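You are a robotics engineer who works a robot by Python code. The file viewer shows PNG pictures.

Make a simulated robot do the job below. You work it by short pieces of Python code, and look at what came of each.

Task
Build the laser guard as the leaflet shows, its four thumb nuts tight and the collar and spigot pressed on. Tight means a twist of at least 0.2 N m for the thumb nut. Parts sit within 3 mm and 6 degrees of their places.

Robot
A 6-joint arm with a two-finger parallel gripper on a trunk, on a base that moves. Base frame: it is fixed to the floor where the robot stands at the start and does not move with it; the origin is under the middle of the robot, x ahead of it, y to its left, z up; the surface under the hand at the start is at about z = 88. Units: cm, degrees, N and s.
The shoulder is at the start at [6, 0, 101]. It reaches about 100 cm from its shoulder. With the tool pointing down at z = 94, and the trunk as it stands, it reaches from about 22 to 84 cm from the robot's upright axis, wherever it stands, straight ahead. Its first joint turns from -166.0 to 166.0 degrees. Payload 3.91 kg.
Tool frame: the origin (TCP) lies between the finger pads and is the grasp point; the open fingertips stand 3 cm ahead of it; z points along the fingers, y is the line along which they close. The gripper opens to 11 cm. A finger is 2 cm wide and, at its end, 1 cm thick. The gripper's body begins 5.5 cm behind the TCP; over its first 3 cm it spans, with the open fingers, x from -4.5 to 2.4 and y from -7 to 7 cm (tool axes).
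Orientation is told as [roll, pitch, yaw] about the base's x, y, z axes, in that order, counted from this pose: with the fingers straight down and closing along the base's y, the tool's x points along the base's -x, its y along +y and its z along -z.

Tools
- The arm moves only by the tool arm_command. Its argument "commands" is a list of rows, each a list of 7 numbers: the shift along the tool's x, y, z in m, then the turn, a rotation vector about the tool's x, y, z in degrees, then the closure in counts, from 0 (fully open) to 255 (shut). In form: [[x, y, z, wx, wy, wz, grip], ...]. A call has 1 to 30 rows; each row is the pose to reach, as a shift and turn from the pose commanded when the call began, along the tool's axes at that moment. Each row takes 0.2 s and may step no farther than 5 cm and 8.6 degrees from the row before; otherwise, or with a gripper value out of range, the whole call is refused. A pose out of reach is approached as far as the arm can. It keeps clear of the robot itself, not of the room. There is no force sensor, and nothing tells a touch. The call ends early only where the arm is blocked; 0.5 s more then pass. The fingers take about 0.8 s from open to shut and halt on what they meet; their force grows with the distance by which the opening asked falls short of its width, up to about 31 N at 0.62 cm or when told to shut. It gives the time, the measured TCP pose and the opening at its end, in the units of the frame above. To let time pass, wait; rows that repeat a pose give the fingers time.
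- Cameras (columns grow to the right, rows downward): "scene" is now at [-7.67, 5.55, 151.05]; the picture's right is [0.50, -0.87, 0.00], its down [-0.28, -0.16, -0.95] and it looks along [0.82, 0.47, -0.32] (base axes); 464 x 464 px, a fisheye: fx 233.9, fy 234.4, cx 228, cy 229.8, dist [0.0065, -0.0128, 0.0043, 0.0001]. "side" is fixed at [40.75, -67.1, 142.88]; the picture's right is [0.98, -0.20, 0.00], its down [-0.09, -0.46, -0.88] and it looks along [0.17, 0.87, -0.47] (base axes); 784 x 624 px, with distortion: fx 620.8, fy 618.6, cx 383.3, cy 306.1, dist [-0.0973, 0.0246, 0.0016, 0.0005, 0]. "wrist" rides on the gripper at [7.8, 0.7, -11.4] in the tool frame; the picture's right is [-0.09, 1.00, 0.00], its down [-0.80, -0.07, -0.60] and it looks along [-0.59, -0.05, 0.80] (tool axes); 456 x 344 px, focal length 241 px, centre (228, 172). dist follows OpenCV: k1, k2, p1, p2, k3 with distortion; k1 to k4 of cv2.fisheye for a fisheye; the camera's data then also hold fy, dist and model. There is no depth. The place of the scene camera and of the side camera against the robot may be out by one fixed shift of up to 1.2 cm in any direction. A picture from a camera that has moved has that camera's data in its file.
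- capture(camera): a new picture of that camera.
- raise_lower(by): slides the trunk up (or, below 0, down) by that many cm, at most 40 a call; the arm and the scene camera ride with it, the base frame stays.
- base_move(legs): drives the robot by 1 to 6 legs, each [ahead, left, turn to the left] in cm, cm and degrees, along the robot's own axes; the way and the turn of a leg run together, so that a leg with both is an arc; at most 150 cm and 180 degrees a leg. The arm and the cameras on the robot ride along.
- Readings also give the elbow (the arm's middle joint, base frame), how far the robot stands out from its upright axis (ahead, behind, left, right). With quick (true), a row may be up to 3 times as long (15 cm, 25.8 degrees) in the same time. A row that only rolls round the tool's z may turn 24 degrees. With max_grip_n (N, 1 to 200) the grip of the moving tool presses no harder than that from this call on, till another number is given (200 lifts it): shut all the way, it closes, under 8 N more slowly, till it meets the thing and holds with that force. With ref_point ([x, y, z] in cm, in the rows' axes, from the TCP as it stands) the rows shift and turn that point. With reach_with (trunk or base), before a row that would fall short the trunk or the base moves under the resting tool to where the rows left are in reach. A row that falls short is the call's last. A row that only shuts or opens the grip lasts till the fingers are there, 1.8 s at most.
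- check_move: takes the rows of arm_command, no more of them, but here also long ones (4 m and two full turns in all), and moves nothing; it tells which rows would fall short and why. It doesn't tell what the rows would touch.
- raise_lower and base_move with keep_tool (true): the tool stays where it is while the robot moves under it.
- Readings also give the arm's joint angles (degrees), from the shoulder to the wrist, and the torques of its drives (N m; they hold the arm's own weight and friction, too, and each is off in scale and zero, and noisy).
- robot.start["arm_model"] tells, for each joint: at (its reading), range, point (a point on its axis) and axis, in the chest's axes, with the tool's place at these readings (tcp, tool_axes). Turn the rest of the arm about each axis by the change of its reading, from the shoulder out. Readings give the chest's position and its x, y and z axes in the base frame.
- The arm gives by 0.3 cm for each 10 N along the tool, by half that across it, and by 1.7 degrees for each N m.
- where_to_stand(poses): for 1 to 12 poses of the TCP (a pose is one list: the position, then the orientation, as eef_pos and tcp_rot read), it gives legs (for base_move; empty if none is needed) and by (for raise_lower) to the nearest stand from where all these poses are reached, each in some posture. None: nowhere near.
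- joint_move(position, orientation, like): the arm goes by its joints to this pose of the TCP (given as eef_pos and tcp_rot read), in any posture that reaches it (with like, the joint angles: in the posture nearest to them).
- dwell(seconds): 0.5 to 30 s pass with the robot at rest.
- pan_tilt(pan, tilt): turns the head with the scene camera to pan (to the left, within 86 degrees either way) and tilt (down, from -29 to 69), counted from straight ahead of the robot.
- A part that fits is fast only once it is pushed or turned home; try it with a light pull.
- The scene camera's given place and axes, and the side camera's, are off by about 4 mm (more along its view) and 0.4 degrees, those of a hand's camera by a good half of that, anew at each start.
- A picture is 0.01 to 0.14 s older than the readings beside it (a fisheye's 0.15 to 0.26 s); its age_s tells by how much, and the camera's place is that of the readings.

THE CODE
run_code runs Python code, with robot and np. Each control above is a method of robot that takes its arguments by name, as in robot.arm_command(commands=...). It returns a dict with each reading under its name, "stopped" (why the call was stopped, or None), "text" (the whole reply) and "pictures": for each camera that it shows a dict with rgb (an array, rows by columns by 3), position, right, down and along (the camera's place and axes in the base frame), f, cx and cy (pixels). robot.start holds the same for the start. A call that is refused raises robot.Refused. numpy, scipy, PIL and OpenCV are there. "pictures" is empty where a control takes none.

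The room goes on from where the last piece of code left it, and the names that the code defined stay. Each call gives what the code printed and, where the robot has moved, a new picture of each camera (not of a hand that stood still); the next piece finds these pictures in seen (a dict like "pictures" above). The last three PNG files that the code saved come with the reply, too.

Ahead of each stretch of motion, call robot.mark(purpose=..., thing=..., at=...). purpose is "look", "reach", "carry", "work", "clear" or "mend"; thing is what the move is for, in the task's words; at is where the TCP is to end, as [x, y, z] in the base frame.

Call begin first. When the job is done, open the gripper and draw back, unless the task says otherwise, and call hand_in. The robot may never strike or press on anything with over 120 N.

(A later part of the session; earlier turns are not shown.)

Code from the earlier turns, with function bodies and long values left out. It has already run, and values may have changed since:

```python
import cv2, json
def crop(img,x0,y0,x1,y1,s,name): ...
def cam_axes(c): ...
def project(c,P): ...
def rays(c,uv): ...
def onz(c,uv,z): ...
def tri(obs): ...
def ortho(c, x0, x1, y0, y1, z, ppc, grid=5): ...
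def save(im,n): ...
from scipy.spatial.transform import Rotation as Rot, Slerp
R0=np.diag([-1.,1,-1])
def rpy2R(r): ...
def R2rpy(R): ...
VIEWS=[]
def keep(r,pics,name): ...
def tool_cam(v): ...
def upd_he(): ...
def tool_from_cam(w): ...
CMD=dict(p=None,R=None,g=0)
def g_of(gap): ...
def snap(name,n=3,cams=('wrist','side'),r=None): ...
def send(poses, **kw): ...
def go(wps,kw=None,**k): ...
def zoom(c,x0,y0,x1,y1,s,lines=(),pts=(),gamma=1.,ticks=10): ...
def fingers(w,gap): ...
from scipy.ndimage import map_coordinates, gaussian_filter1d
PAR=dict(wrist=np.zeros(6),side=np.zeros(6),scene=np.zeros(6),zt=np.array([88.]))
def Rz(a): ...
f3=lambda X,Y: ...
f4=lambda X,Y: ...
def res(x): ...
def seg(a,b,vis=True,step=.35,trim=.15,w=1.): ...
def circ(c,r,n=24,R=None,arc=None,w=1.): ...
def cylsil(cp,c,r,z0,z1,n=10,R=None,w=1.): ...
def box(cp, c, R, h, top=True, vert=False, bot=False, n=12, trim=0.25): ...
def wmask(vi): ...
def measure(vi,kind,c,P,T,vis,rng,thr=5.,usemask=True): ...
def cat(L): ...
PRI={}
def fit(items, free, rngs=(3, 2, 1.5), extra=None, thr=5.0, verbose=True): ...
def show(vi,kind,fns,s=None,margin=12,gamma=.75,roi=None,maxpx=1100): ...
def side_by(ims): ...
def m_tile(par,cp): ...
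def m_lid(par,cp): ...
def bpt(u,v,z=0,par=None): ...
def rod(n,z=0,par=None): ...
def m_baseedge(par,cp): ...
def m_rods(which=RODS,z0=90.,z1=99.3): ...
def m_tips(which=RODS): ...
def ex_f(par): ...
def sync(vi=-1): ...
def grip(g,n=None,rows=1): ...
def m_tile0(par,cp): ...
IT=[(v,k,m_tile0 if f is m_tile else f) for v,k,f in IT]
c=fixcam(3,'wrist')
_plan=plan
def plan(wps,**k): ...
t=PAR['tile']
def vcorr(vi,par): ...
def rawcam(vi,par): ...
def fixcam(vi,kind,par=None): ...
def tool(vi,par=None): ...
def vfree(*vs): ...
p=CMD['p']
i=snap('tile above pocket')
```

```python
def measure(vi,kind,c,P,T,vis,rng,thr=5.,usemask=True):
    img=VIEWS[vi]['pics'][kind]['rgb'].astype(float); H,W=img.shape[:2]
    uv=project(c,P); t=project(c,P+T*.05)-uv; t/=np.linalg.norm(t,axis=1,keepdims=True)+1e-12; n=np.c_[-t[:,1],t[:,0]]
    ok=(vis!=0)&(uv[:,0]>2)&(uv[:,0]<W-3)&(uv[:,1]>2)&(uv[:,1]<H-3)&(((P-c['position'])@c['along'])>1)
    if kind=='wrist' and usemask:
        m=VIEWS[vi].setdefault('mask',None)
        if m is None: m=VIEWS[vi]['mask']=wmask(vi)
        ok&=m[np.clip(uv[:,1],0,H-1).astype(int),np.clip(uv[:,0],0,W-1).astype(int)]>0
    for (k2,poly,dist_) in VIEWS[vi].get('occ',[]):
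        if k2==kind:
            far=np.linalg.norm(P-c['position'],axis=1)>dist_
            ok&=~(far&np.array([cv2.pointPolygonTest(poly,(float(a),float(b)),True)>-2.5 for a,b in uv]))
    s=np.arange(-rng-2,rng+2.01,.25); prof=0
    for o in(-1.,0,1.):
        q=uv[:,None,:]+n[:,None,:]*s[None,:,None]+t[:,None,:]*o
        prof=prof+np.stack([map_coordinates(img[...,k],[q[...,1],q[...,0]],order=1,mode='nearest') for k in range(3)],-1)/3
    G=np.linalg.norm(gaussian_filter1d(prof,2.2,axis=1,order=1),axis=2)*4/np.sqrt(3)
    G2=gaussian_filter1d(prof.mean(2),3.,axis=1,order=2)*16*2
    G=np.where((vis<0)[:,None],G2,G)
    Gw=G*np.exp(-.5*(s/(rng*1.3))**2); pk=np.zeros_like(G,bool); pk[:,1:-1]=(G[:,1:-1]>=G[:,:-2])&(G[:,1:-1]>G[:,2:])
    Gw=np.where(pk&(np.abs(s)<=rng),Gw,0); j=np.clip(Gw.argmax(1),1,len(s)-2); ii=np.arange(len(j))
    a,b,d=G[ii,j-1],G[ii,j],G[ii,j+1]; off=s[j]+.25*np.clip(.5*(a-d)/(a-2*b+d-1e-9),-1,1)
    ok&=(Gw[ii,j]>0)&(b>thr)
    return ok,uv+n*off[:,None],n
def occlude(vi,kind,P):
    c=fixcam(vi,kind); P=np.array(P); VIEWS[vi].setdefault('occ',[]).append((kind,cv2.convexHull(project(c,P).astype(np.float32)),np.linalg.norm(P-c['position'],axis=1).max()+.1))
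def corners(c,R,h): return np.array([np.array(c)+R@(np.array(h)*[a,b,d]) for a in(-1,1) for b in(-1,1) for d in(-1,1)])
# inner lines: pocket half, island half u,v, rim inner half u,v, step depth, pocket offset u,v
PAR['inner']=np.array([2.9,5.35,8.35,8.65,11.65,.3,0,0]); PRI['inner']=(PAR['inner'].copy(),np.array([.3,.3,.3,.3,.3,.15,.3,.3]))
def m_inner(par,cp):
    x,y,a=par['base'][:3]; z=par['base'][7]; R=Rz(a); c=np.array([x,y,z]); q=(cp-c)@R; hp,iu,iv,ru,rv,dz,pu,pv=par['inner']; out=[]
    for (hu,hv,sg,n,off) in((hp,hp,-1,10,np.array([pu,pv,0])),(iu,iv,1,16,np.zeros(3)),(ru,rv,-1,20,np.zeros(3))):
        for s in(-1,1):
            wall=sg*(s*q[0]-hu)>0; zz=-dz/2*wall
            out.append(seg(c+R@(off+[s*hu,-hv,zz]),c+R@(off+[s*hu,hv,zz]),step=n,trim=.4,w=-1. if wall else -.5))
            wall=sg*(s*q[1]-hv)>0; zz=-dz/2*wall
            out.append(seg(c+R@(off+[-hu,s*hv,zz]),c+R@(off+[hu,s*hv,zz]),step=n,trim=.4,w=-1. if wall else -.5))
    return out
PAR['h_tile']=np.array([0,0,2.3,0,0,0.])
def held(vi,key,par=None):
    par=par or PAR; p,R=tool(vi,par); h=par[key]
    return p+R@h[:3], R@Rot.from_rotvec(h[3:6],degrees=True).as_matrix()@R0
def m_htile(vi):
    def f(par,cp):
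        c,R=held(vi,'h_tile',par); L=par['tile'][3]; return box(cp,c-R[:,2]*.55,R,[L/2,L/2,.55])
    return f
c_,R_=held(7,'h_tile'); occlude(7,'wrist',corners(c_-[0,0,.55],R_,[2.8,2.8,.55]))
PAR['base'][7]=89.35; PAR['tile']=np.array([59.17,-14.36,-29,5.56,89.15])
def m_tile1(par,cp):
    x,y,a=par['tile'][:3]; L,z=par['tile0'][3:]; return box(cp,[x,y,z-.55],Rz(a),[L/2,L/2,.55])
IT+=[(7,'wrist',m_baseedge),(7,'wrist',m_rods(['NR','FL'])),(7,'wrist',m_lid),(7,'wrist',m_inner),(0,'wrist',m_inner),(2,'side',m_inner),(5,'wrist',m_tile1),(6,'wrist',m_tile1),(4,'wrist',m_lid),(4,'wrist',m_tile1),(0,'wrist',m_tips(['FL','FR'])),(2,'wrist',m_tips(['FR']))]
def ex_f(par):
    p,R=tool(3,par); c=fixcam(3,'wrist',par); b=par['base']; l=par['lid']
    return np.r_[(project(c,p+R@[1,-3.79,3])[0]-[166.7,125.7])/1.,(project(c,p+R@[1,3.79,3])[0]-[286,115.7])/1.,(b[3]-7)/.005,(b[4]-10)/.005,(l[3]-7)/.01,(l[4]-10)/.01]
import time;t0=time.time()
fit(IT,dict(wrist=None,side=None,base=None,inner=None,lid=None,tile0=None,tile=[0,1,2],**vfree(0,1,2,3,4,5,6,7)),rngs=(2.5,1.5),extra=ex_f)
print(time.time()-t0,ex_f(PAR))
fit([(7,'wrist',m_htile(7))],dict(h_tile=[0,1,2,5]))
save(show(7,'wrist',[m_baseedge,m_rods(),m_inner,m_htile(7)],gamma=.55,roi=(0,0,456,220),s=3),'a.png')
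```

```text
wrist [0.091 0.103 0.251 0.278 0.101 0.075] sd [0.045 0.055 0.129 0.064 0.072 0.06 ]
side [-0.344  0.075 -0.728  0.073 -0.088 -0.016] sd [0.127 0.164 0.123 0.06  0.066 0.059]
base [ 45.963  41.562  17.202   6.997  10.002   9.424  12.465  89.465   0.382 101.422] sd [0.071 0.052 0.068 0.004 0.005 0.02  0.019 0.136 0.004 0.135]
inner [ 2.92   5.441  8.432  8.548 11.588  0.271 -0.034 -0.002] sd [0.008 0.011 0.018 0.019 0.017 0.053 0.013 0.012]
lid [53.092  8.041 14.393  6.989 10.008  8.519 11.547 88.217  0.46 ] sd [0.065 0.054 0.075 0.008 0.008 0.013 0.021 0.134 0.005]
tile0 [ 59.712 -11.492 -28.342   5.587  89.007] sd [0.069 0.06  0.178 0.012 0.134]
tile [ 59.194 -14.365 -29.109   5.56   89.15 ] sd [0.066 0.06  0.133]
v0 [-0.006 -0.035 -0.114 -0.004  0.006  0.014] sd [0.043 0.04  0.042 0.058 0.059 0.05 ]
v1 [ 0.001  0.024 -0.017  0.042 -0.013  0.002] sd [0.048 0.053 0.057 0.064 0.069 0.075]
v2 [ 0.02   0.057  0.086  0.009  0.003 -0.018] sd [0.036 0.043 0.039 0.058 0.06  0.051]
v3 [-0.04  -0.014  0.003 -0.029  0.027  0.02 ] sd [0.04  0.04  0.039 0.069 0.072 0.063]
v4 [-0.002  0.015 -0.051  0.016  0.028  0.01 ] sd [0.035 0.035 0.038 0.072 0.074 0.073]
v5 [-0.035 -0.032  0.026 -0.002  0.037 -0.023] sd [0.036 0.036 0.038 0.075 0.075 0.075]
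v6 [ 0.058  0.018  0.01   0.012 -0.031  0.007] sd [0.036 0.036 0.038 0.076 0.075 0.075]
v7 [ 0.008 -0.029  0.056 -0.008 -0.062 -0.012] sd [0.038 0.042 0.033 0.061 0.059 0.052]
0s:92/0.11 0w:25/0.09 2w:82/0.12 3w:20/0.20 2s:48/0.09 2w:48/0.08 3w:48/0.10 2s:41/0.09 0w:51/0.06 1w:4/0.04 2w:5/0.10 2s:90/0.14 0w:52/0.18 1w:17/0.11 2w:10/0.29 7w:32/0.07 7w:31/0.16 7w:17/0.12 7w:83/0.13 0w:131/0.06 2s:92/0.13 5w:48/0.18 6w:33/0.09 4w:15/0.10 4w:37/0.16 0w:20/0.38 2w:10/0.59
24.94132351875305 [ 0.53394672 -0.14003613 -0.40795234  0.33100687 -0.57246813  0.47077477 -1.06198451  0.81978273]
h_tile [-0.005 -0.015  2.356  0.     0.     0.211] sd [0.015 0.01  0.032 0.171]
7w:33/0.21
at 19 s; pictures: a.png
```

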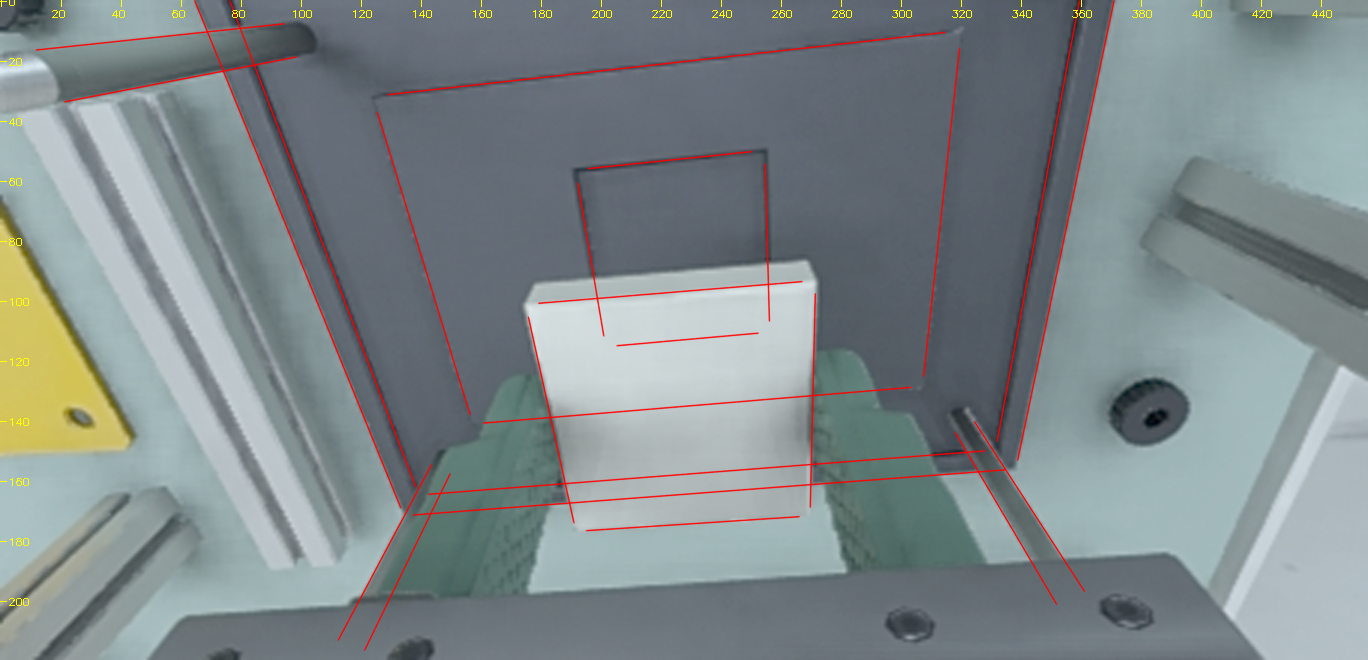

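```python
def place_pose(key,c,yaw):
    # tool pose that puts the held thing's reference point at c, upright with this yaw
    h=PAR[key]; Rh=Rot.from_rotvec(h[3:6],degrees=True).as_matrix()@R0
    R=Rz(yaw)@Rh.T; return np.array(c)-R@h[:3],R2rpy(R)
sync(7); b=PAR['base']
p,rp=place_pose('h_tile',bpt(-.02,0,91.05),b[2]); print(p,rp)
go([(p,rp,None)],v=10)
i=snap('tile at pocket')
fit([(i,'wrist',m_htile(i))],dict(h_tile=[0,1,2,5]))
c_,R_=held(i,'h_tile'); occlude(i,'wrist',corners(c_-[0,0,.55],R_,[2.8,2.8,.55]))
fit([(i,'wrist',m_inner),(i,'wrist',m_baseedge),(i,'wrist',m_rods(['NR','NL']))],vfree(i))
def inbase(c,R=None):
    b=PAR['base']; q=(np.array(c)-[b[0],b[1],0])@Rz(b[2])
    return (q.round(3),Rot.from_matrix(Rz(-b[2])@R).as_euler('xyz',degrees=True).round(2)) if R is not None else q.round(3)
print(inbase(*held(i,'h_tile')))
save(show(i,'wrist',[m_baseedge,m_rods(),m_inner,m_htile(i)],gamma=.55,roi=(0,0,456,220),s=3),'a.png')
save(show(i,'side',[m_inner,m_htile(i)],gamma=.55),'b.png')
```

```text
[45.93410886 41.56836448 93.40576061] [ 0.          0.         17.41329108]
t 20.0 eef [45.79, 41.49, 93.45] [-0.2, 0.3, 17.3] gap 5.55 q [-62.6, 33.5, 0.0, 93.4, 0.1, 53.2, 45.3] tq [2.44, -16.69, -0.75, -5.06, -0.89, 0.56, -0.37]
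view 8 tile at pocket tool [45.75 41.5  93.42] [-0.12  0.23 17.29] | cmd [45.93 41.57 93.41] [ 0.    0.   17.41] | err [-0.18 -0.07  0.02] gap 5.55
h_tile [ 0.013 -0.011  2.308  0.     0.     0.261] sd [0.013 0.009 0.025 0.155]
8w:34/0.06
v8 [ 0.062 -0.085 -0.025 -0.021 -0.034 -0.016] sd [0.018 0.028 0.01  0.064 0.062 0.039]
8w:60/0.22 8w:24/0.17 8w:4/0.18
(array([-0.2  , -0.126, 91.093]), array([-0.15,  0.2 , -0.19]))
at 20 s; pictures: scene, wrist, side, a.png, b.png
```

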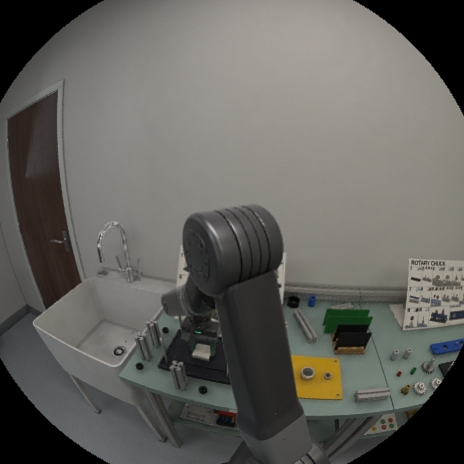

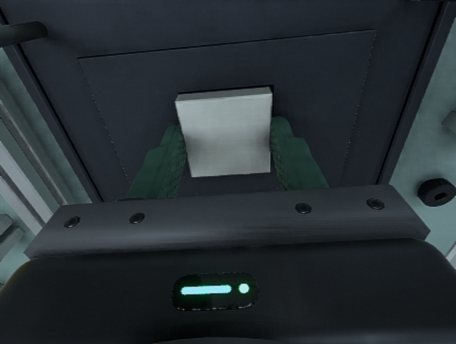

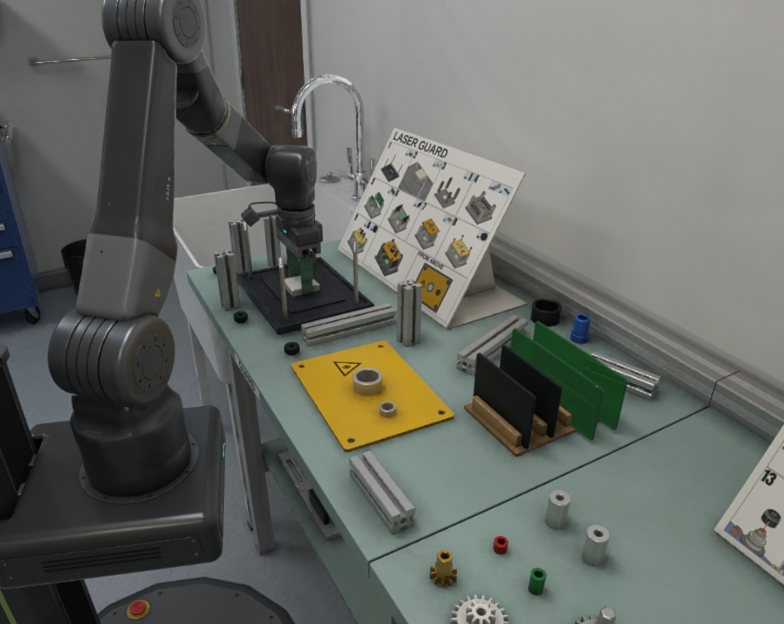

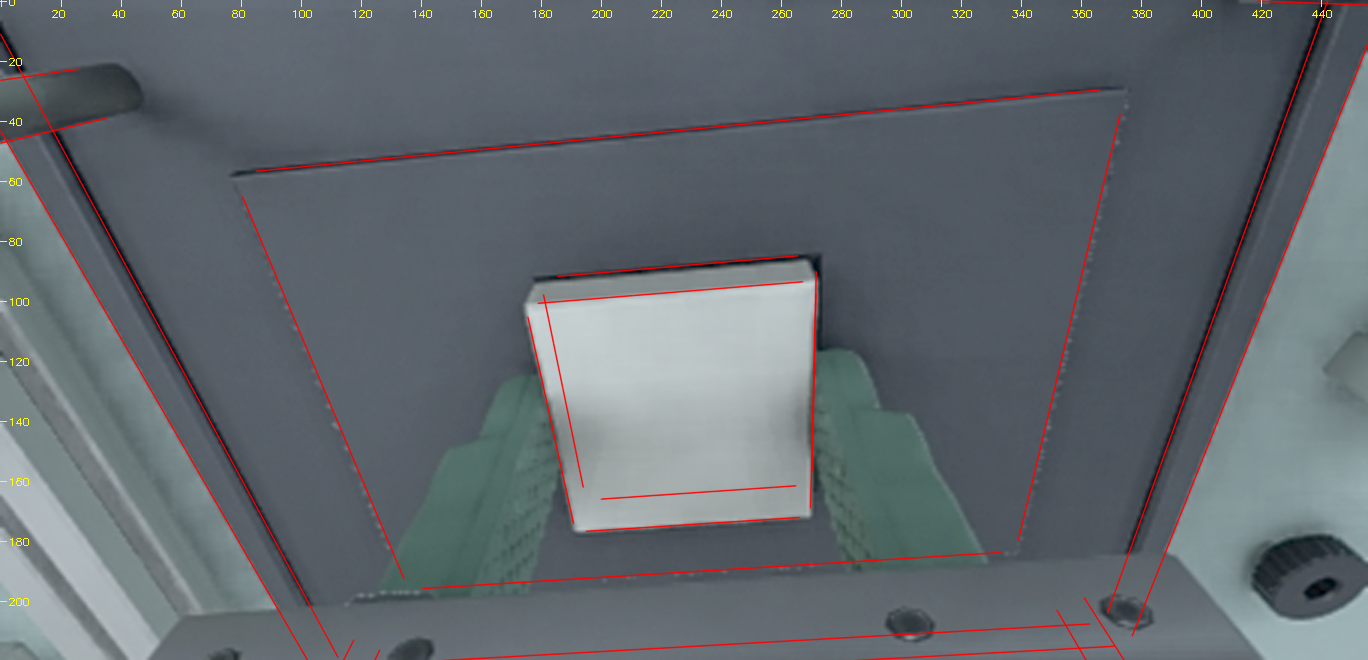

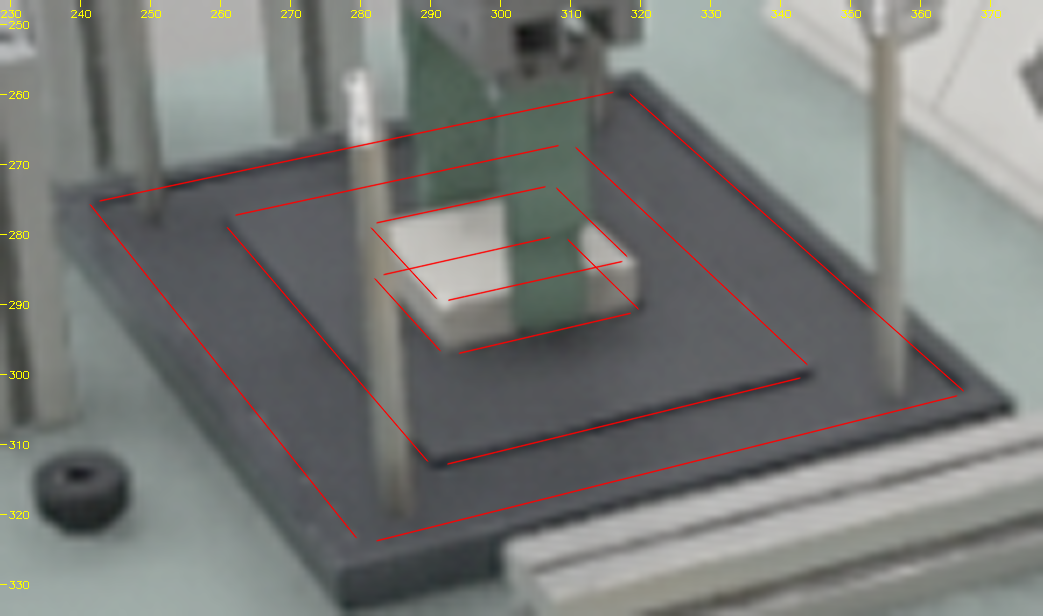

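```python
sync(8)
p,rp=place_pose('h_tile',bpt(-.02,0,90.95),b[2])
go([(p,rp,None),(p+[0,0,-.7],rp,None)],v=2,blend=.1)
i=snap('tile down')
fit([(i,'wrist',m_htile(i))],dict(h_tile=[0,1,2,5]))
c_,R_=held(i,'h_tile'); occlude(i,'wrist',corners(c_-[0,0,.55],R_,[2.8,2.8,.55]))
fit([(i,'wrist',m_inner),(i,'wrist',m_baseedge),(i,'wrist',m_rods(['NR','NL']))],vfree(i))
print(inbase(*held(i,'h_tile')))
save(zoom(fixcam(i,'wrist'),150,70,300,190,7,gamma=.55),'a.png')
save(zoom(fixcam(i,'side'),260,260,350,320,10,gamma=.55),'b.png')
```

```text
t 20.9 eef [45.79, 41.57, 92.93] [0.0, -0.1, 17.6] gap 5.55 q [-62.6, 34.1, 0.0, 93.4, 0.0, 52.3, 45.0] tq [3.08, -12.59, -0.65, -3.72, -1.37, 0.08, -0.29]
view 9 tile down tool [45.83 41.51 92.97] [ 0.13 -0.13 17.55] | cmd [45.95 41.57 92.56] [ 0.    0.   17.46] | err [-0.12 -0.06  0.42] gap 5.55
h_tile [ 0.003 -0.016  2.318  0.     0.     0.246] sd [0.013 0.009 0.026 0.158]
9w:34/0.10
v9 [ 0.072  0.06   0.007  0.032 -0.007  0.067] sd [0.018 0.029 0.01  0.067 0.063 0.04 ]
9w:59/0.19 9w:21/0.19 9w:3/0.36
(array([-0.051,  0.029, 90.665]), array([ 0.16, -0.15,  0.17]))
at 21 s; pictures: scene, wrist, side, a.png, b.png
```

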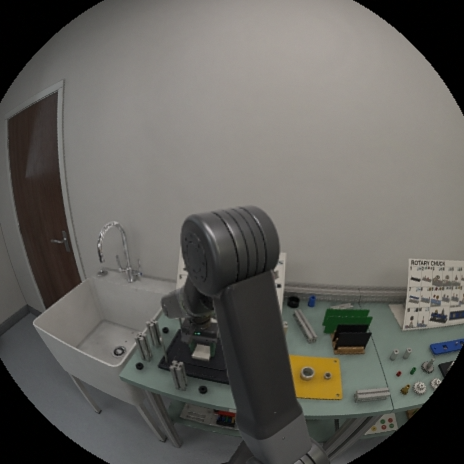

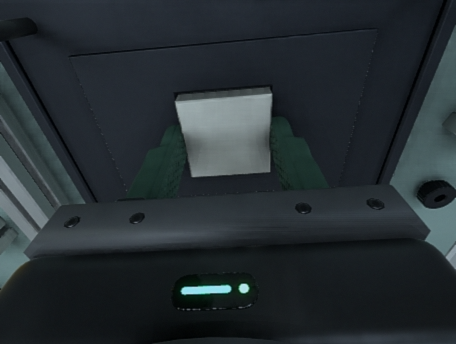

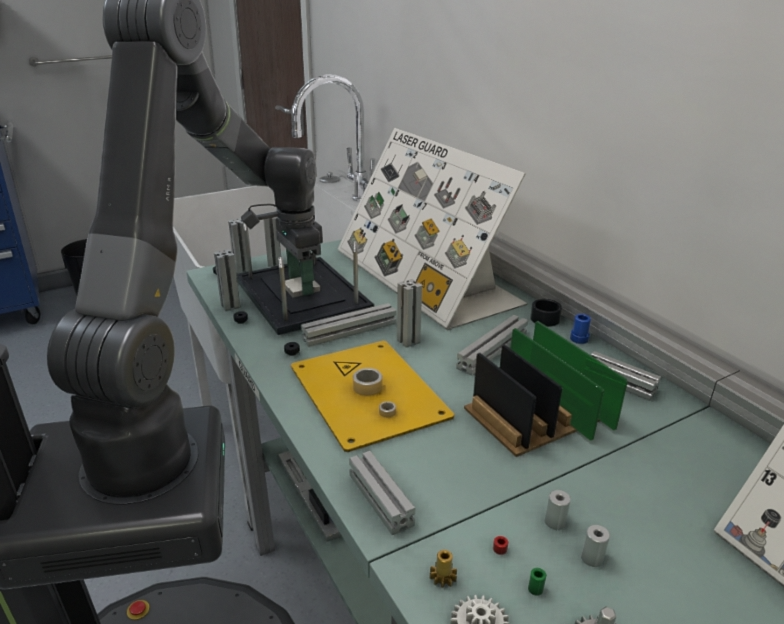

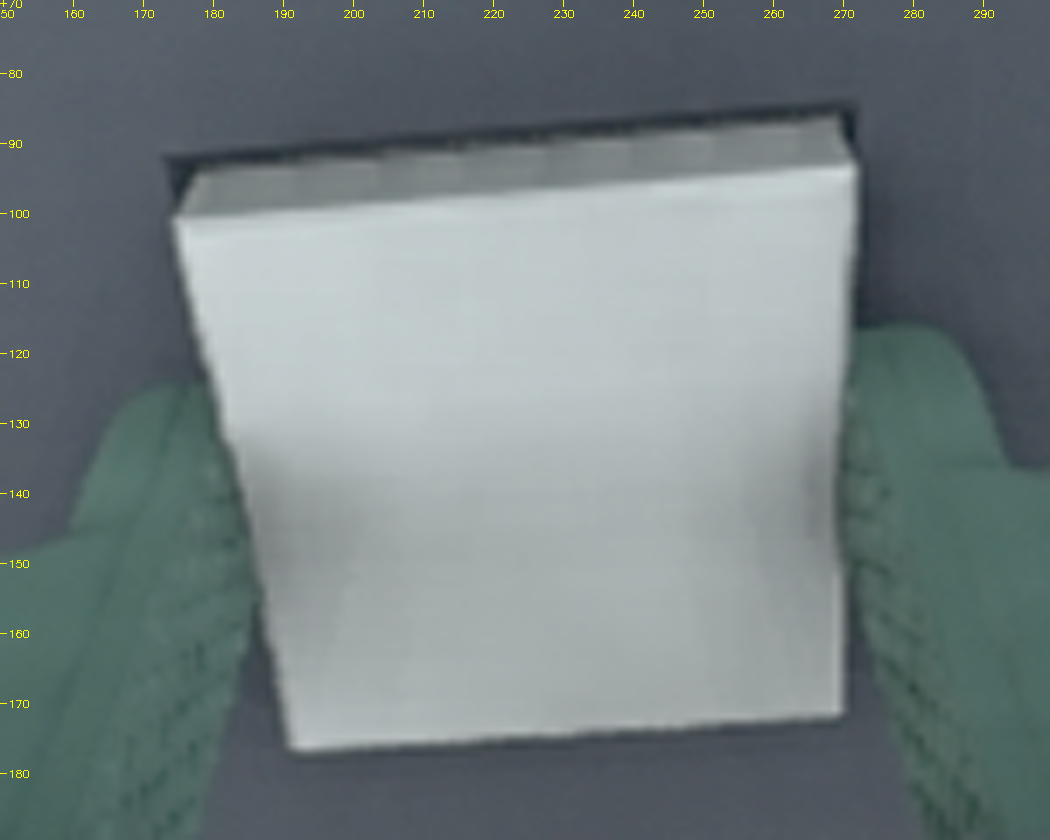

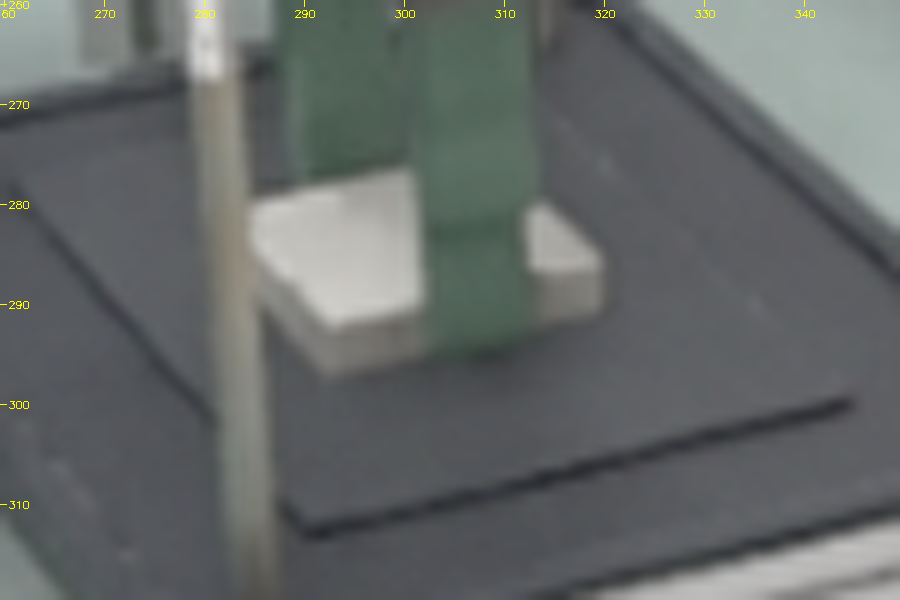

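```python
PAR['ext']=np.array([1.5,.4,.45,10.6]); PRI['ext']=(PAR['ext'].copy(),np.array([.1,.1,.1,.5]))  # half width, half slot, bore r, post length
def extrusion(cp,c,R,L,par,ends=(1,),sides=True,bore=True,slots=False,zr=None,n=12):
    # c centre, R axes (z along it)
    h,sl,br=par['ext'][:3]; c=np.array(c); q=(cp-c)@R; out=[]
    fv=lambda ax,s: s*q[ax]>h
    for e in ends:
        ev=e*q[2]>L/2
        for ax in(0,1):
            for s in(-1,1):
                for t in(-1,1):
                    a=np.zeros(3);a[ax]=s*h;a[2]=e*L/2;b_=a.copy();a[1-ax]=t*(sl+.1);b_[1-ax]=t*(h-.1)
                    out.append(seg(c+R@a,c+R@b_,ev or fv(ax,s),step=3,trim=.1))
        if bore: out.append(circ(c+R@[0,0,e*L/2],br,10,R,w=float(ev)))
    z0,z1=zr or (-L/2+.3,L/2-.3)
    if sides:
        for sx in(-1,1):
            for sy in(-1,1):
                out.append(seg(c+R@[sx*h,sy*h,z0],c+R@[sx*h,sy*h,z1],fv(0,sx)!=fv(1,sy) or (sides=='all' and fv(0,sx)),step=n,trim=.01))
    return out
def m_post(k,**kw):
    def f(par,cp):
        x,y,a,z=par[k]; L=par['ext'][3]; return extrusion(cp,[x,y,z-L/2],Rz(a),L,par,**kw)
    return f
sd0=fixcam(2,'side'); sc0=fixcam(0,'scene')
for n,uv,uv2 in(('P1',[223.4,253.6],[193.2,332.3]),('P2',[237.3,221.6],[158.8,311]),('P3',[270.3,215.8],[168.2,299.8])):
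    print(n,onz(sd0,uv,98.75),tri([(sd0,uv),(sc0,uv2)]))
print('scene check',project(sc0,[62.48,20.85,98.7]),[130+768/5,230+352/5], project(sc0,rod('NL',101.4)),[130+242/5,230+407/5])
print(onz(fixcam(7,'wrist'),[[397.5,52],[379.5,81]],88.1))
save(zoom(fixcam(2,'side'),205,205,300,330,9,gamma=.75),'a.png')
save(zoom(VIEWS[3]['pics']['scene'],120,310,215,410,10,gamma=.75),'b.png')
```

```text
P1 [[32.2077622  39.80381924 98.75      ]] (array([32.68737772, 40.8713245 , 99.07347707]), [array([ 2.6, -4.1]), array([-0.1,  2.8])])
P2 [[34.56743672 56.48768617 98.75      ]] (array([34.89696462, 57.83910807, 98.86771943]), [array([ 1.6, -2.8]), array([-0.1,  1.9])])
P3 [[41.43344711 58.59376379 98.75      ]] (array([41.80521113, 59.50070766, 99.05492914]), [array([ 1.5, -2.9]), array([-0.1,  1.8])])
scene check [[286.06275405 304.53836873]] [283.6, 300.4] [[179.36900192 314.29912587]] [178.4, 311.4]
[[39.86837958 57.16888229 88.1       ]
 [42.67268897 57.02323636 88.1       ]]
at 21 s; pictures: a.png, b.png
```

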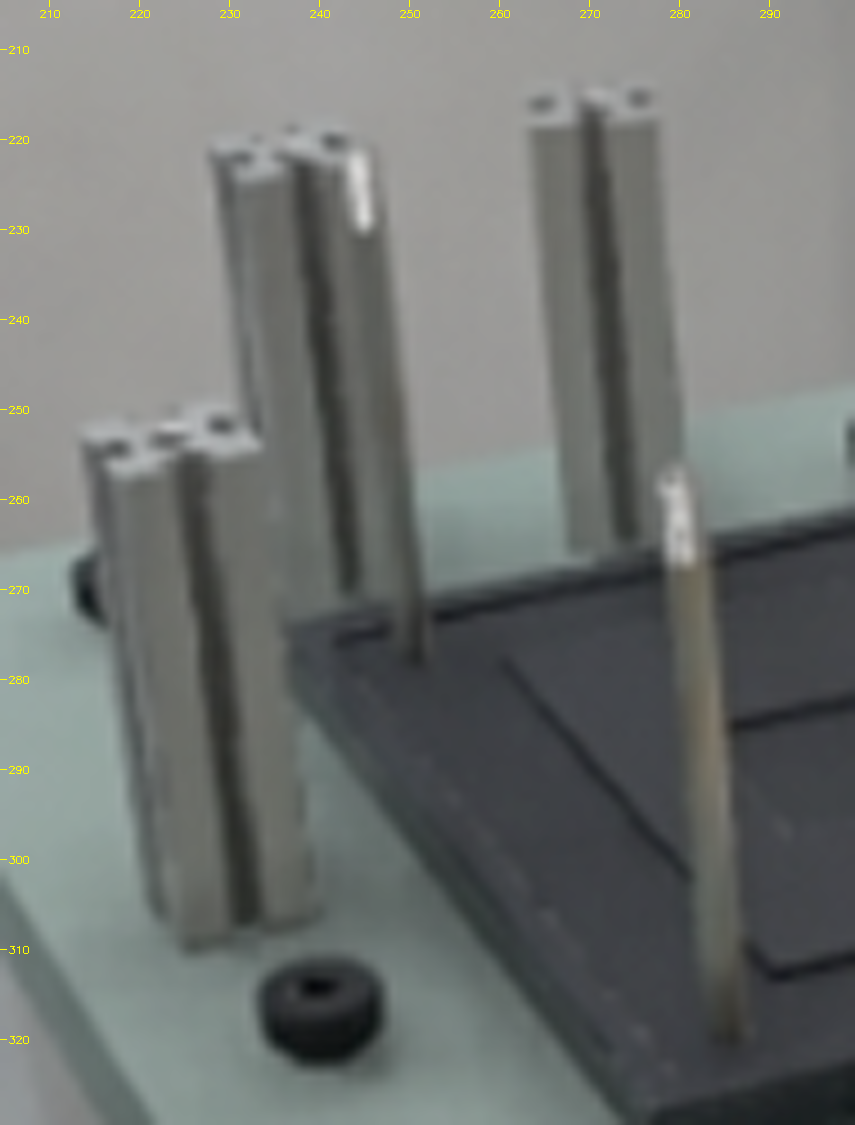

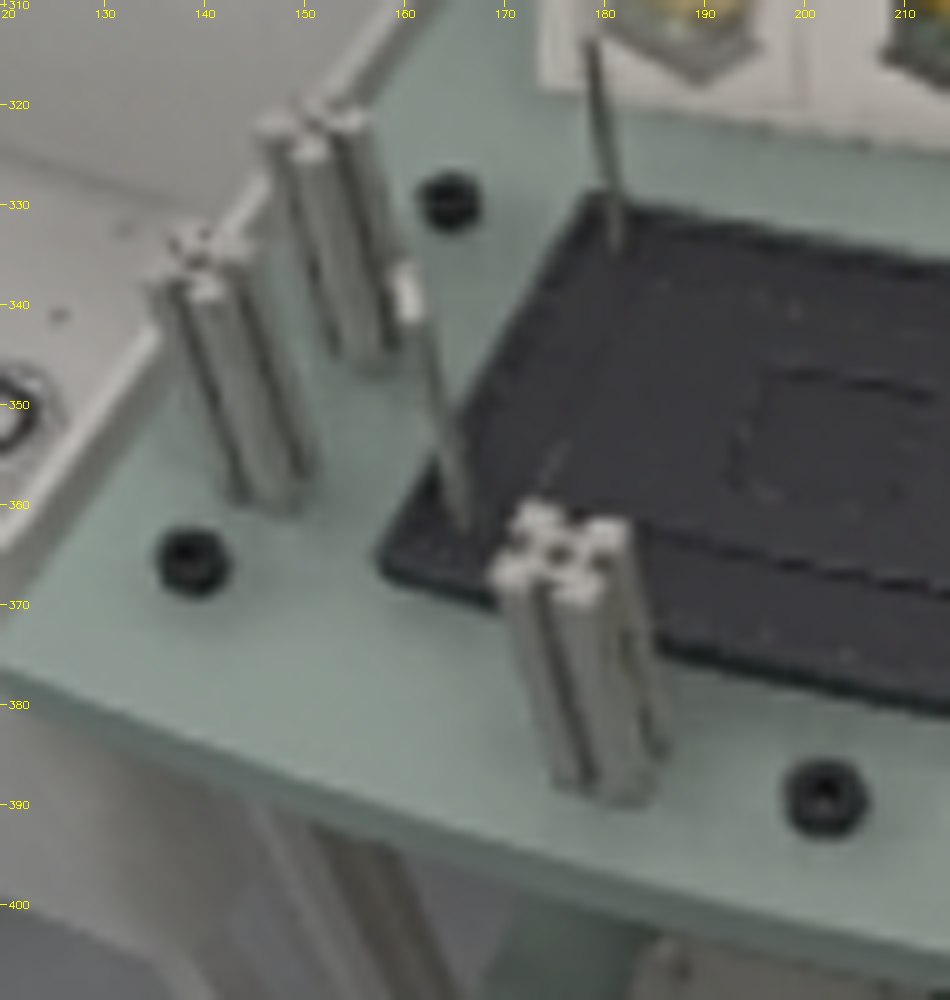

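```python
robot.mark(purpose='clear',thing='white tile',at=[46,41.6,97])
sync(9); p=CMD['p'].copy()
send([(p+[0,0,-.05],CMD['R'],g_of(7))]*3)
robot.mark(purpose='reach',thing='post',at=[41.4,58.6,98.7])
go([(p+[0,0,6],None,None,14),([43.5,50,105],5,g_of(5.5)),([41.4,58.6,103.5],-3,None)],blend=[3,5])
i=snap('P3 hover',cams=('wrist','side','scene'))
PAR['P3']=np.array([41.4,58.6,-3,98.75])
save(show(i,'wrist',[m_post('P3')],margin=40),'a.png')
save(zoom(fixcam(i,'side'),260,260,350,320,10,gamma=.55),'b.png')
```

```text
STOPPED time: 21.9
eef_pos: [45.99, 41.61, 92.89]
tcp_rot: [-0.1, -0.1, 17.6]
finger_gap: 7.04
joint angles: [-62.5, 34.3, 0.0, 93.3, -0.1, 52.3, 45.0]
joint torques: [2.03, -15.38, -0.89, -4.05, -0.96, 0.55, -0.23]
elbow: [28.43, 21.75, 139.19]
joints allow a turn about the tool's z of: [120.0, -210.0]
trunk travel left (down, up): [-42.5, 11.5]
robot x, y, heading: [13.11, 4.08, 0.2]
stands out: [37.7, 28.0, 46.3, 28.0]
chest position: [13.21, 4.24, 101.06]
chest axes: [[1.0, 0.0013, -0.0003], [-0.0013, 1.0, -0.0014], [0.0003, 0.0014, 1.0]]
head pan, tilt: [29.7, 18.7]
stopped in row 1: the arm was blocked; the commanded pose is now the measured one
Traceback (most recent call last):
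  File "code22", line 4, in <module>
    send([(p+[0,0,-.05],CMD['R'],g_of(7))]*3)
    ~~~~^^^^^^^^^^^^^^^^^^^^^^^^^^^^^^^^^^^^^
  File "code7", line 37, in send
    print('STOPPED',r['text']); raise RuntimeError(r['stopped'])
                                ^^^^^^^^^^^^^^^^^^^^^^^^^^^^^^^^
RuntimeError: stopped in row 1: the arm was blocked; the commanded pose is now the measured one
at 22 s; pictures: scene, wrist, side
```

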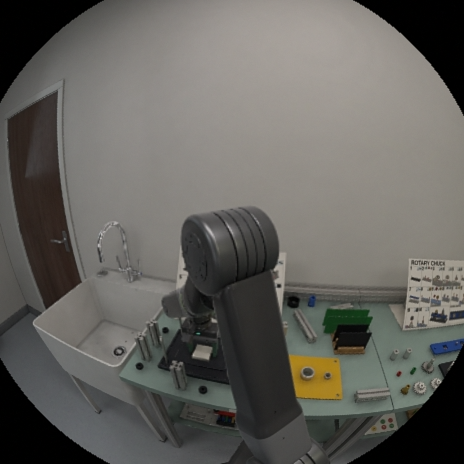

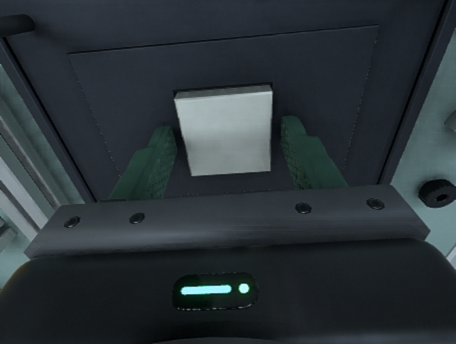

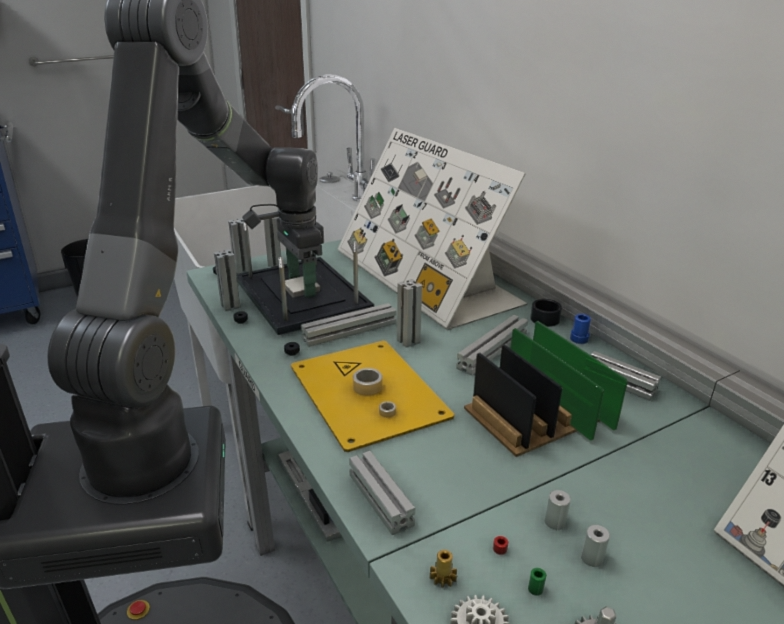

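```python
i=snap('tile released'); 
def m_fing(vi,par=None):
    p,R=tool(vi,par); gap=VIEWS[vi]['gap']; L=[]
    for s in(-1,1):
        y=s*gap/2
        L.append(p+np.array([[1,y,-3],[1,y,3],[-1,y,3],[-1,y,-3]])@R.T)
        L.append((p+np.array([[1,y,3],[1,y+s,3],[-1,y+s,3],[-1,y,3]])@R.T,(0,255,255)))
    return L
ims=[]
for v in(4,6,3,2):
    c=fixcam(v,'side'); u=project(c,tool(v)[0]+[0,0,-3])[0]
    ims.append(zoom(c,u[0]-22,u[1]-35,u[0]+22,u[1]+40,8,m_fing(v),gamma=.6))
save(side_by(ims),'a.png')
ims=[]
for v in(7,8,9,i):
    c=fixcam(v,'side'); u=project(c,tool(v)[0]+[0,0,-3])[0]
    ims.append(zoom(c,u[0]-22,u[1]-25,u[0]+22,u[1]+25,8,m_fing(v),gamma=.6))
save(side_by(ims),'b.png')
save(zoom(fixcam(i,'wrist'),130,70,320,200,7,m_fing(i),gamma=.55),'c.png')
```

```text
view 10 tile released tool [46.13 41.63 92.93] [ 0.02 -0.05 17.54] | cmd [45.9  41.58 92.93] [ 0.16 -0.15 17.61] | err [ 0.23  0.05 -0.  ] gap 7.04
at 22 s; pictures: a.png, b.png, c.png
```

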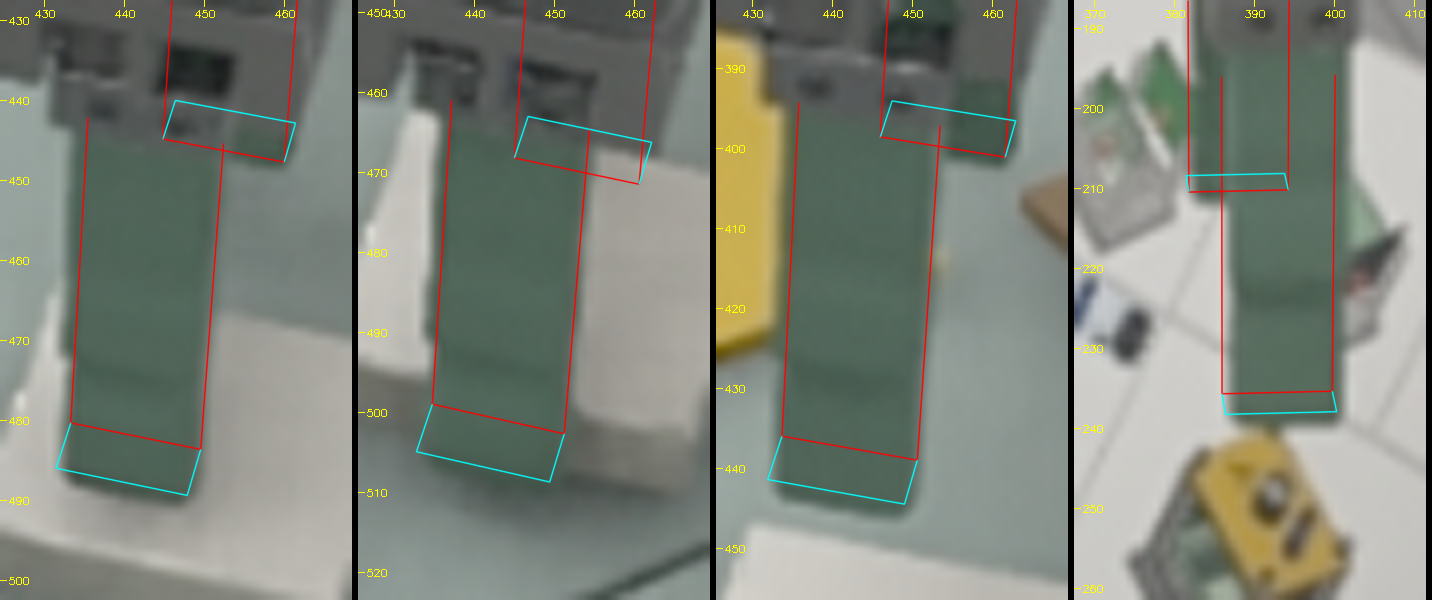

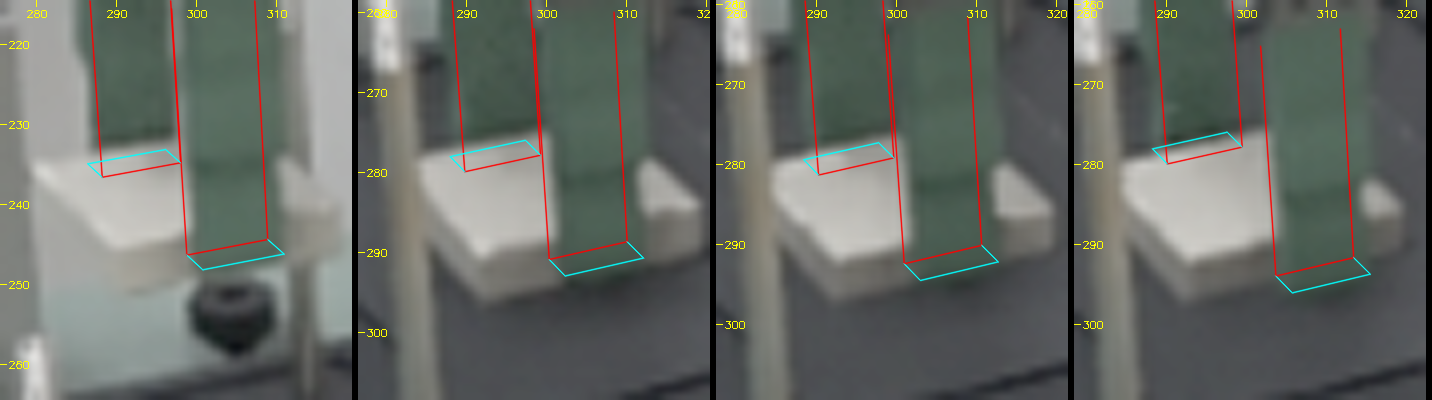

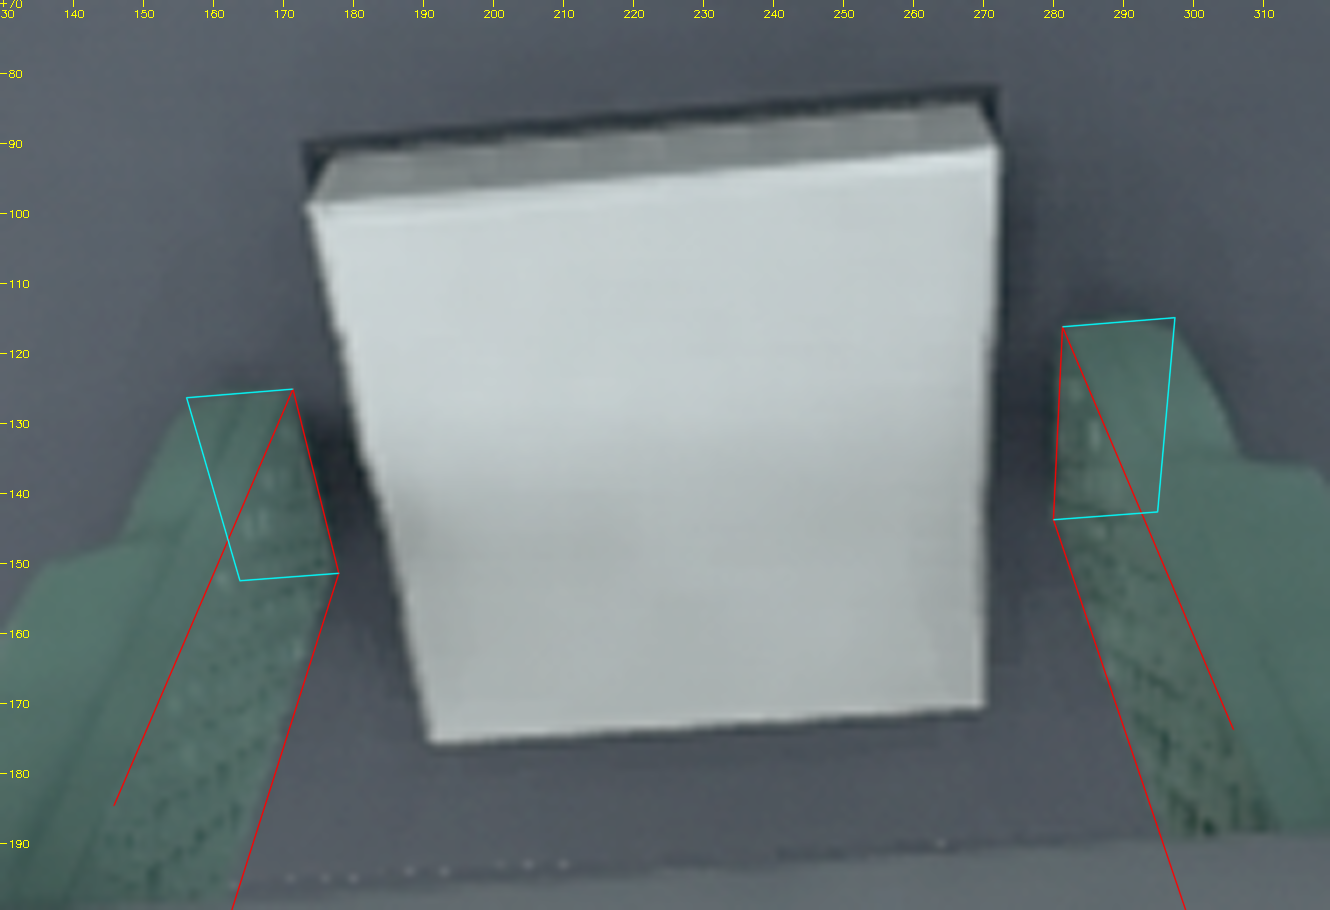

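```python
PAR['fing']=np.array([1.0,.8]); PRI['fing']=(PAR['fing'].copy(),np.array([.03,.3]))
def m_sfing(vi,far=True):
    def f(par,cp):
        p,R=tool(vi,par); g=VIEWS[vi]['gap']/2; hw,tk=par['fing']; q=(cp-p)@R; s=np.sign(q[1]); P=lambda x,y,z:p+R@[x,y,z]
        out=[seg(P(-.7,s*(g+tk),3),P(.7,s*(g+tk),3),step=4,trim=.01)]
        for sx in(-1,1):
            y=s*(g+(0.05 if sx*q[0]>hw else .9))
            out.append(seg(P(sx*hw,y,1.4),P(sx*hw,y,2.7),step=4,trim=.01))
        if far: out.append(seg(P(far[0],-s*g,3),P(far[1],-s*g,3),step=3,trim=.01))
        return out
    return f
PAR['th']=np.array([1.25,1.4,.3])
def m_tilebot(par,cp):
    x,y,a,L,z=par['tile0']; t=par['th'][0]; return box(cp,[x,y,z-t/2],Rz(a),[L/2,L/2,t/2],top=False,bot=True)
def m_basebot(par,cp):
    b=par['base']; z=b[7]-par['th'][1]
    return [seg(bpt(-b[5],-b[6],z,par),bpt(-b[5],-2,z,par),step=12),seg(bpt(-b[5],-b[6],z,par),bpt(-b[5]+4,-b[6],z,par),step=6)]
def m_lidbot(par,cp):
    x,y,a,hu,hv,su,sv,z,r=par['lid']; R=Rz(a); c=np.array([x,y,z-par['th'][2]])
    return [seg(c+R@[-su,-sv,0],c+R@[su,-sv,0],step=16,trim=1)]
def ex_f(par):
    p,R=tool(3,par); c=fixcam(3,'wrist',par); b=par['base']; l=par['lid']
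    return np.r_[(project(c,p+R@[1,-3.79,3])[0]-[166.7,125.7])/1.,(project(c,p+R@[1,3.79,3])[0]-[286,115.7])/1.,(b[3]-l[3])/.005,(b[4]-l[4])/.005]
IT+=[(2,'side',m_sfing(2,(.4,.9))),(3,'side',m_sfing(3,(-.9,-.2))),(4,'side',m_sfing(4,(-.9,-.2))),(0,'side',m_sfing(0,None)),(1,'side',m_sfing(1,None)),(10,'side',m_sfing(10,None)),
     (2,'side',m_tilebot),(2,'side',m_basebot),(2,'side',m_lidbot),(8,'wrist',m_inner),(8,'wrist',m_baseedge),(8,'wrist',m_rods(['NR']))]
t0=time.time()
fit(IT,dict(wrist=None,side=None,base=None,inner=None,lid=None,tile0=None,tile=[0,1,2],fing=None,th=None,**vfree(0,1,2,3,4,5,6,7,8,10)),rngs=(2,1.5),extra=ex_f)
print(time.time()-t0,ex_f(PAR))
print('table',PAR['tile0'][4]-PAR['th'][0],PAR['base'][7]-PAR['th'][1],PAR['lid'][7]-PAR['th'][2])
PAR['tileP']=np.array([45.96,41.56,17.2,90.7])
def m_tileP(par,cp):
    x,y,a,z=par['tileP']; L=par['tile0'][3]; return box(cp,[x,y,z-.55],Rz(a),[L/2,L/2,.55])
fit([(10,'wrist',m_tileP),(10,'side',m_tileP),(10,'wrist',m_baseedge),(10,'wrist',m_rods(['NR']))],dict(tileP=None,**vfree(10)))
print(inbase([*PAR['tileP'][:2],PAR['tileP'][3]]),'stands above the rim by',PAR['tileP'][3]-PAR['base'][7])
```

```text
wrist [0.108 0.151 0.062 0.284 0.072 0.071] sd [0.041 0.032 0.032 0.054 0.064 0.055]
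side [-0.395 -0.044 -0.801  0.024 -0.067  0.058] sd [0.094 0.09  0.111 0.05  0.056 0.045]
base [ 45.869  41.625  17.237   6.994  10.032   9.42   12.448  89.698   0.385 101.613] sd [0.033 0.046 0.058 0.008 0.011 0.018 0.019 0.047 0.003 0.054]
inner [ 2.92   5.433  8.431  8.558 11.579  0.338 -0.022 -0.   ] sd [0.007 0.01  0.017 0.018 0.017 0.045 0.012 0.011]
lid [53.03   8.109 14.455  6.991 10.031  8.517 11.554 88.41   0.458] sd [0.028 0.043 0.064 0.009 0.011 0.014 0.021 0.041 0.005]
tile0 [ 59.664 -11.424 -28.292   5.584  89.193] sd [0.035 0.048 0.173 0.011 0.045]
tile [ 59.145 -14.307 -29.113   5.56   89.15 ] sd [0.039 0.047 0.131]
fing [1.007 1.099] sd [0.01  0.046]
th [ 1.333  1.528 -0.054] sd [0.031 0.047 0.033]
v0 [-0.026 -0.014 -0.094 -0.004  0.012  0.033] sd [0.037 0.042 0.037 0.056 0.054 0.045]
v1 [ 0.012  0.005 -0.054  0.04   0.024 -0.019] sd [0.042 0.05  0.042 0.063 0.065 0.071]
v2 [ 0.04   0.059  0.08  -0.005  0.045  0.017] sd [0.031 0.041 0.033 0.056 0.054 0.047]
v3 [-0.049 -0.01  -0.008 -0.031  0.003  0.006] sd [0.036 0.04  0.033 0.067 0.07  0.06 ]
v4 [-0.005  0.015 -0.041  0.012  0.027 -0.012] sd [0.034 0.035 0.037 0.071 0.074 0.064]
v5 [-0.035 -0.037  0.024 -0.004  0.038 -0.026] sd [0.036 0.037 0.037 0.076 0.075 0.075]
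v6 [ 0.059  0.014  0.008  0.011 -0.029  0.005] sd [0.035 0.037 0.037 0.076 0.075 0.075]
v7 [-0.014  0.009  0.063  0.013 -0.093 -0.01 ] sd [0.033 0.038 0.029 0.059 0.056 0.047]
v8 [ 0.055 -0.051 -0.006  0.007 -0.033  0.015] sd [0.033 0.037 0.028 0.066 0.063 0.05 ]
v10 [-0.034  0.015  0.025  0.005  0.007  0.002] sd [0.043 0.06  0.059 0.08  0.078 0.08 ]
0s:92/0.11 0w:25/0.10 2w:82/0.11 3w:20/0.22 2s:48/0.10 2w:48/0.07 3w:48/0.10 2s:42/0.11 0w:51/0.10 1w:4/0.04 2w:5/0.07 2s:89/0.18 0w:52/0.13 1w:18/0.12 2w:11/0.23 7w:32/0.07 7w:32/0.17 7w:17/0.10 7w:83/0.09 0w:132/0.07 2s:93/0.16 5w:48/0.18 6w:33/0.10 4w:15/0.05 4w:37/0.18 0w:20/0.32 2w:10/0.64 2s:15/0.19 3s:12/0.09 4s:15/0.10 0s:9/0.15 1s:12/0.12 10s:5/0.27 2s:23/0.59 2s:18/0.07 2s:16/0.05 8w:60/0.14 8w:24/0.05 8w:6/0.17
47.81045651435852 [ 0.88267725 -0.48884139 -1.48313452  0.03521207  0.55290129  0.20358075]
table 87.86056944413312 88.17084720591374 88.46381776491539
tileP [45.883 41.656 17.338 90.768] sd [0.017 0.016 0.167 0.018]
v10 [-0.066  0.043 -0.009  0.041  0.029  0.046] sd [0.021 0.031 0.012 0.068 0.067 0.065]
10w:48/0.17 10s:36/0.20 10w:20/0.06 10w:3/0.08
[ 0.022  0.025 90.768] stands above the rim by 1.0694450633407797
at 22 s; pictures: none, as the robot has not moved
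```

```python
sync(10); p=CMD['p'].copy(); print(p,CMD['g'])
robot.mark(purpose='reach',thing='post',at=[41.4,58.6,98.8])
go([(p+[0,0,6],None,None,14),([43.5,50,105],5,g_of(5.5)),([41.4,58.6,103.5],-3,None)],blend=[3,5])
i=snap('P3 hover',cams=('wrist','side','scene'))
PAR['P3']=np.array([41.4,58.6,-3,98.9])
save(show(i,'wrist',[m_post('P3')],margin=40),'a.png')
save(zoom(fixcam(i,'side'),260,260,350,320,10,gamma=.55),'b.png')
```

```text
[46.05546519 41.68797499 92.92007606] 92.72727272727273
t 24.2 eef [41.13, 58.68, 103.32] [-0.1, 0.1, -2.9] gap 5.54 q [-74.2, 40.9, 0.0, 61.8, 0.1, 77.3, 77.0] tq [1.74, -19.97, -0.81, -7.4, -1.03, 0.55, -0.37]
view 11 P3 hover tool [ 41.29  58.68 103.3 ] [-0.07  0.08 -2.75] | cmd [ 41.4  58.6 103.5] [ 0.  0. -3.] | err [-0.11  0.08 -0.2 ] gap 5.54
at 24 s; pictures: scene, wrist, side, a.png, b.png
```

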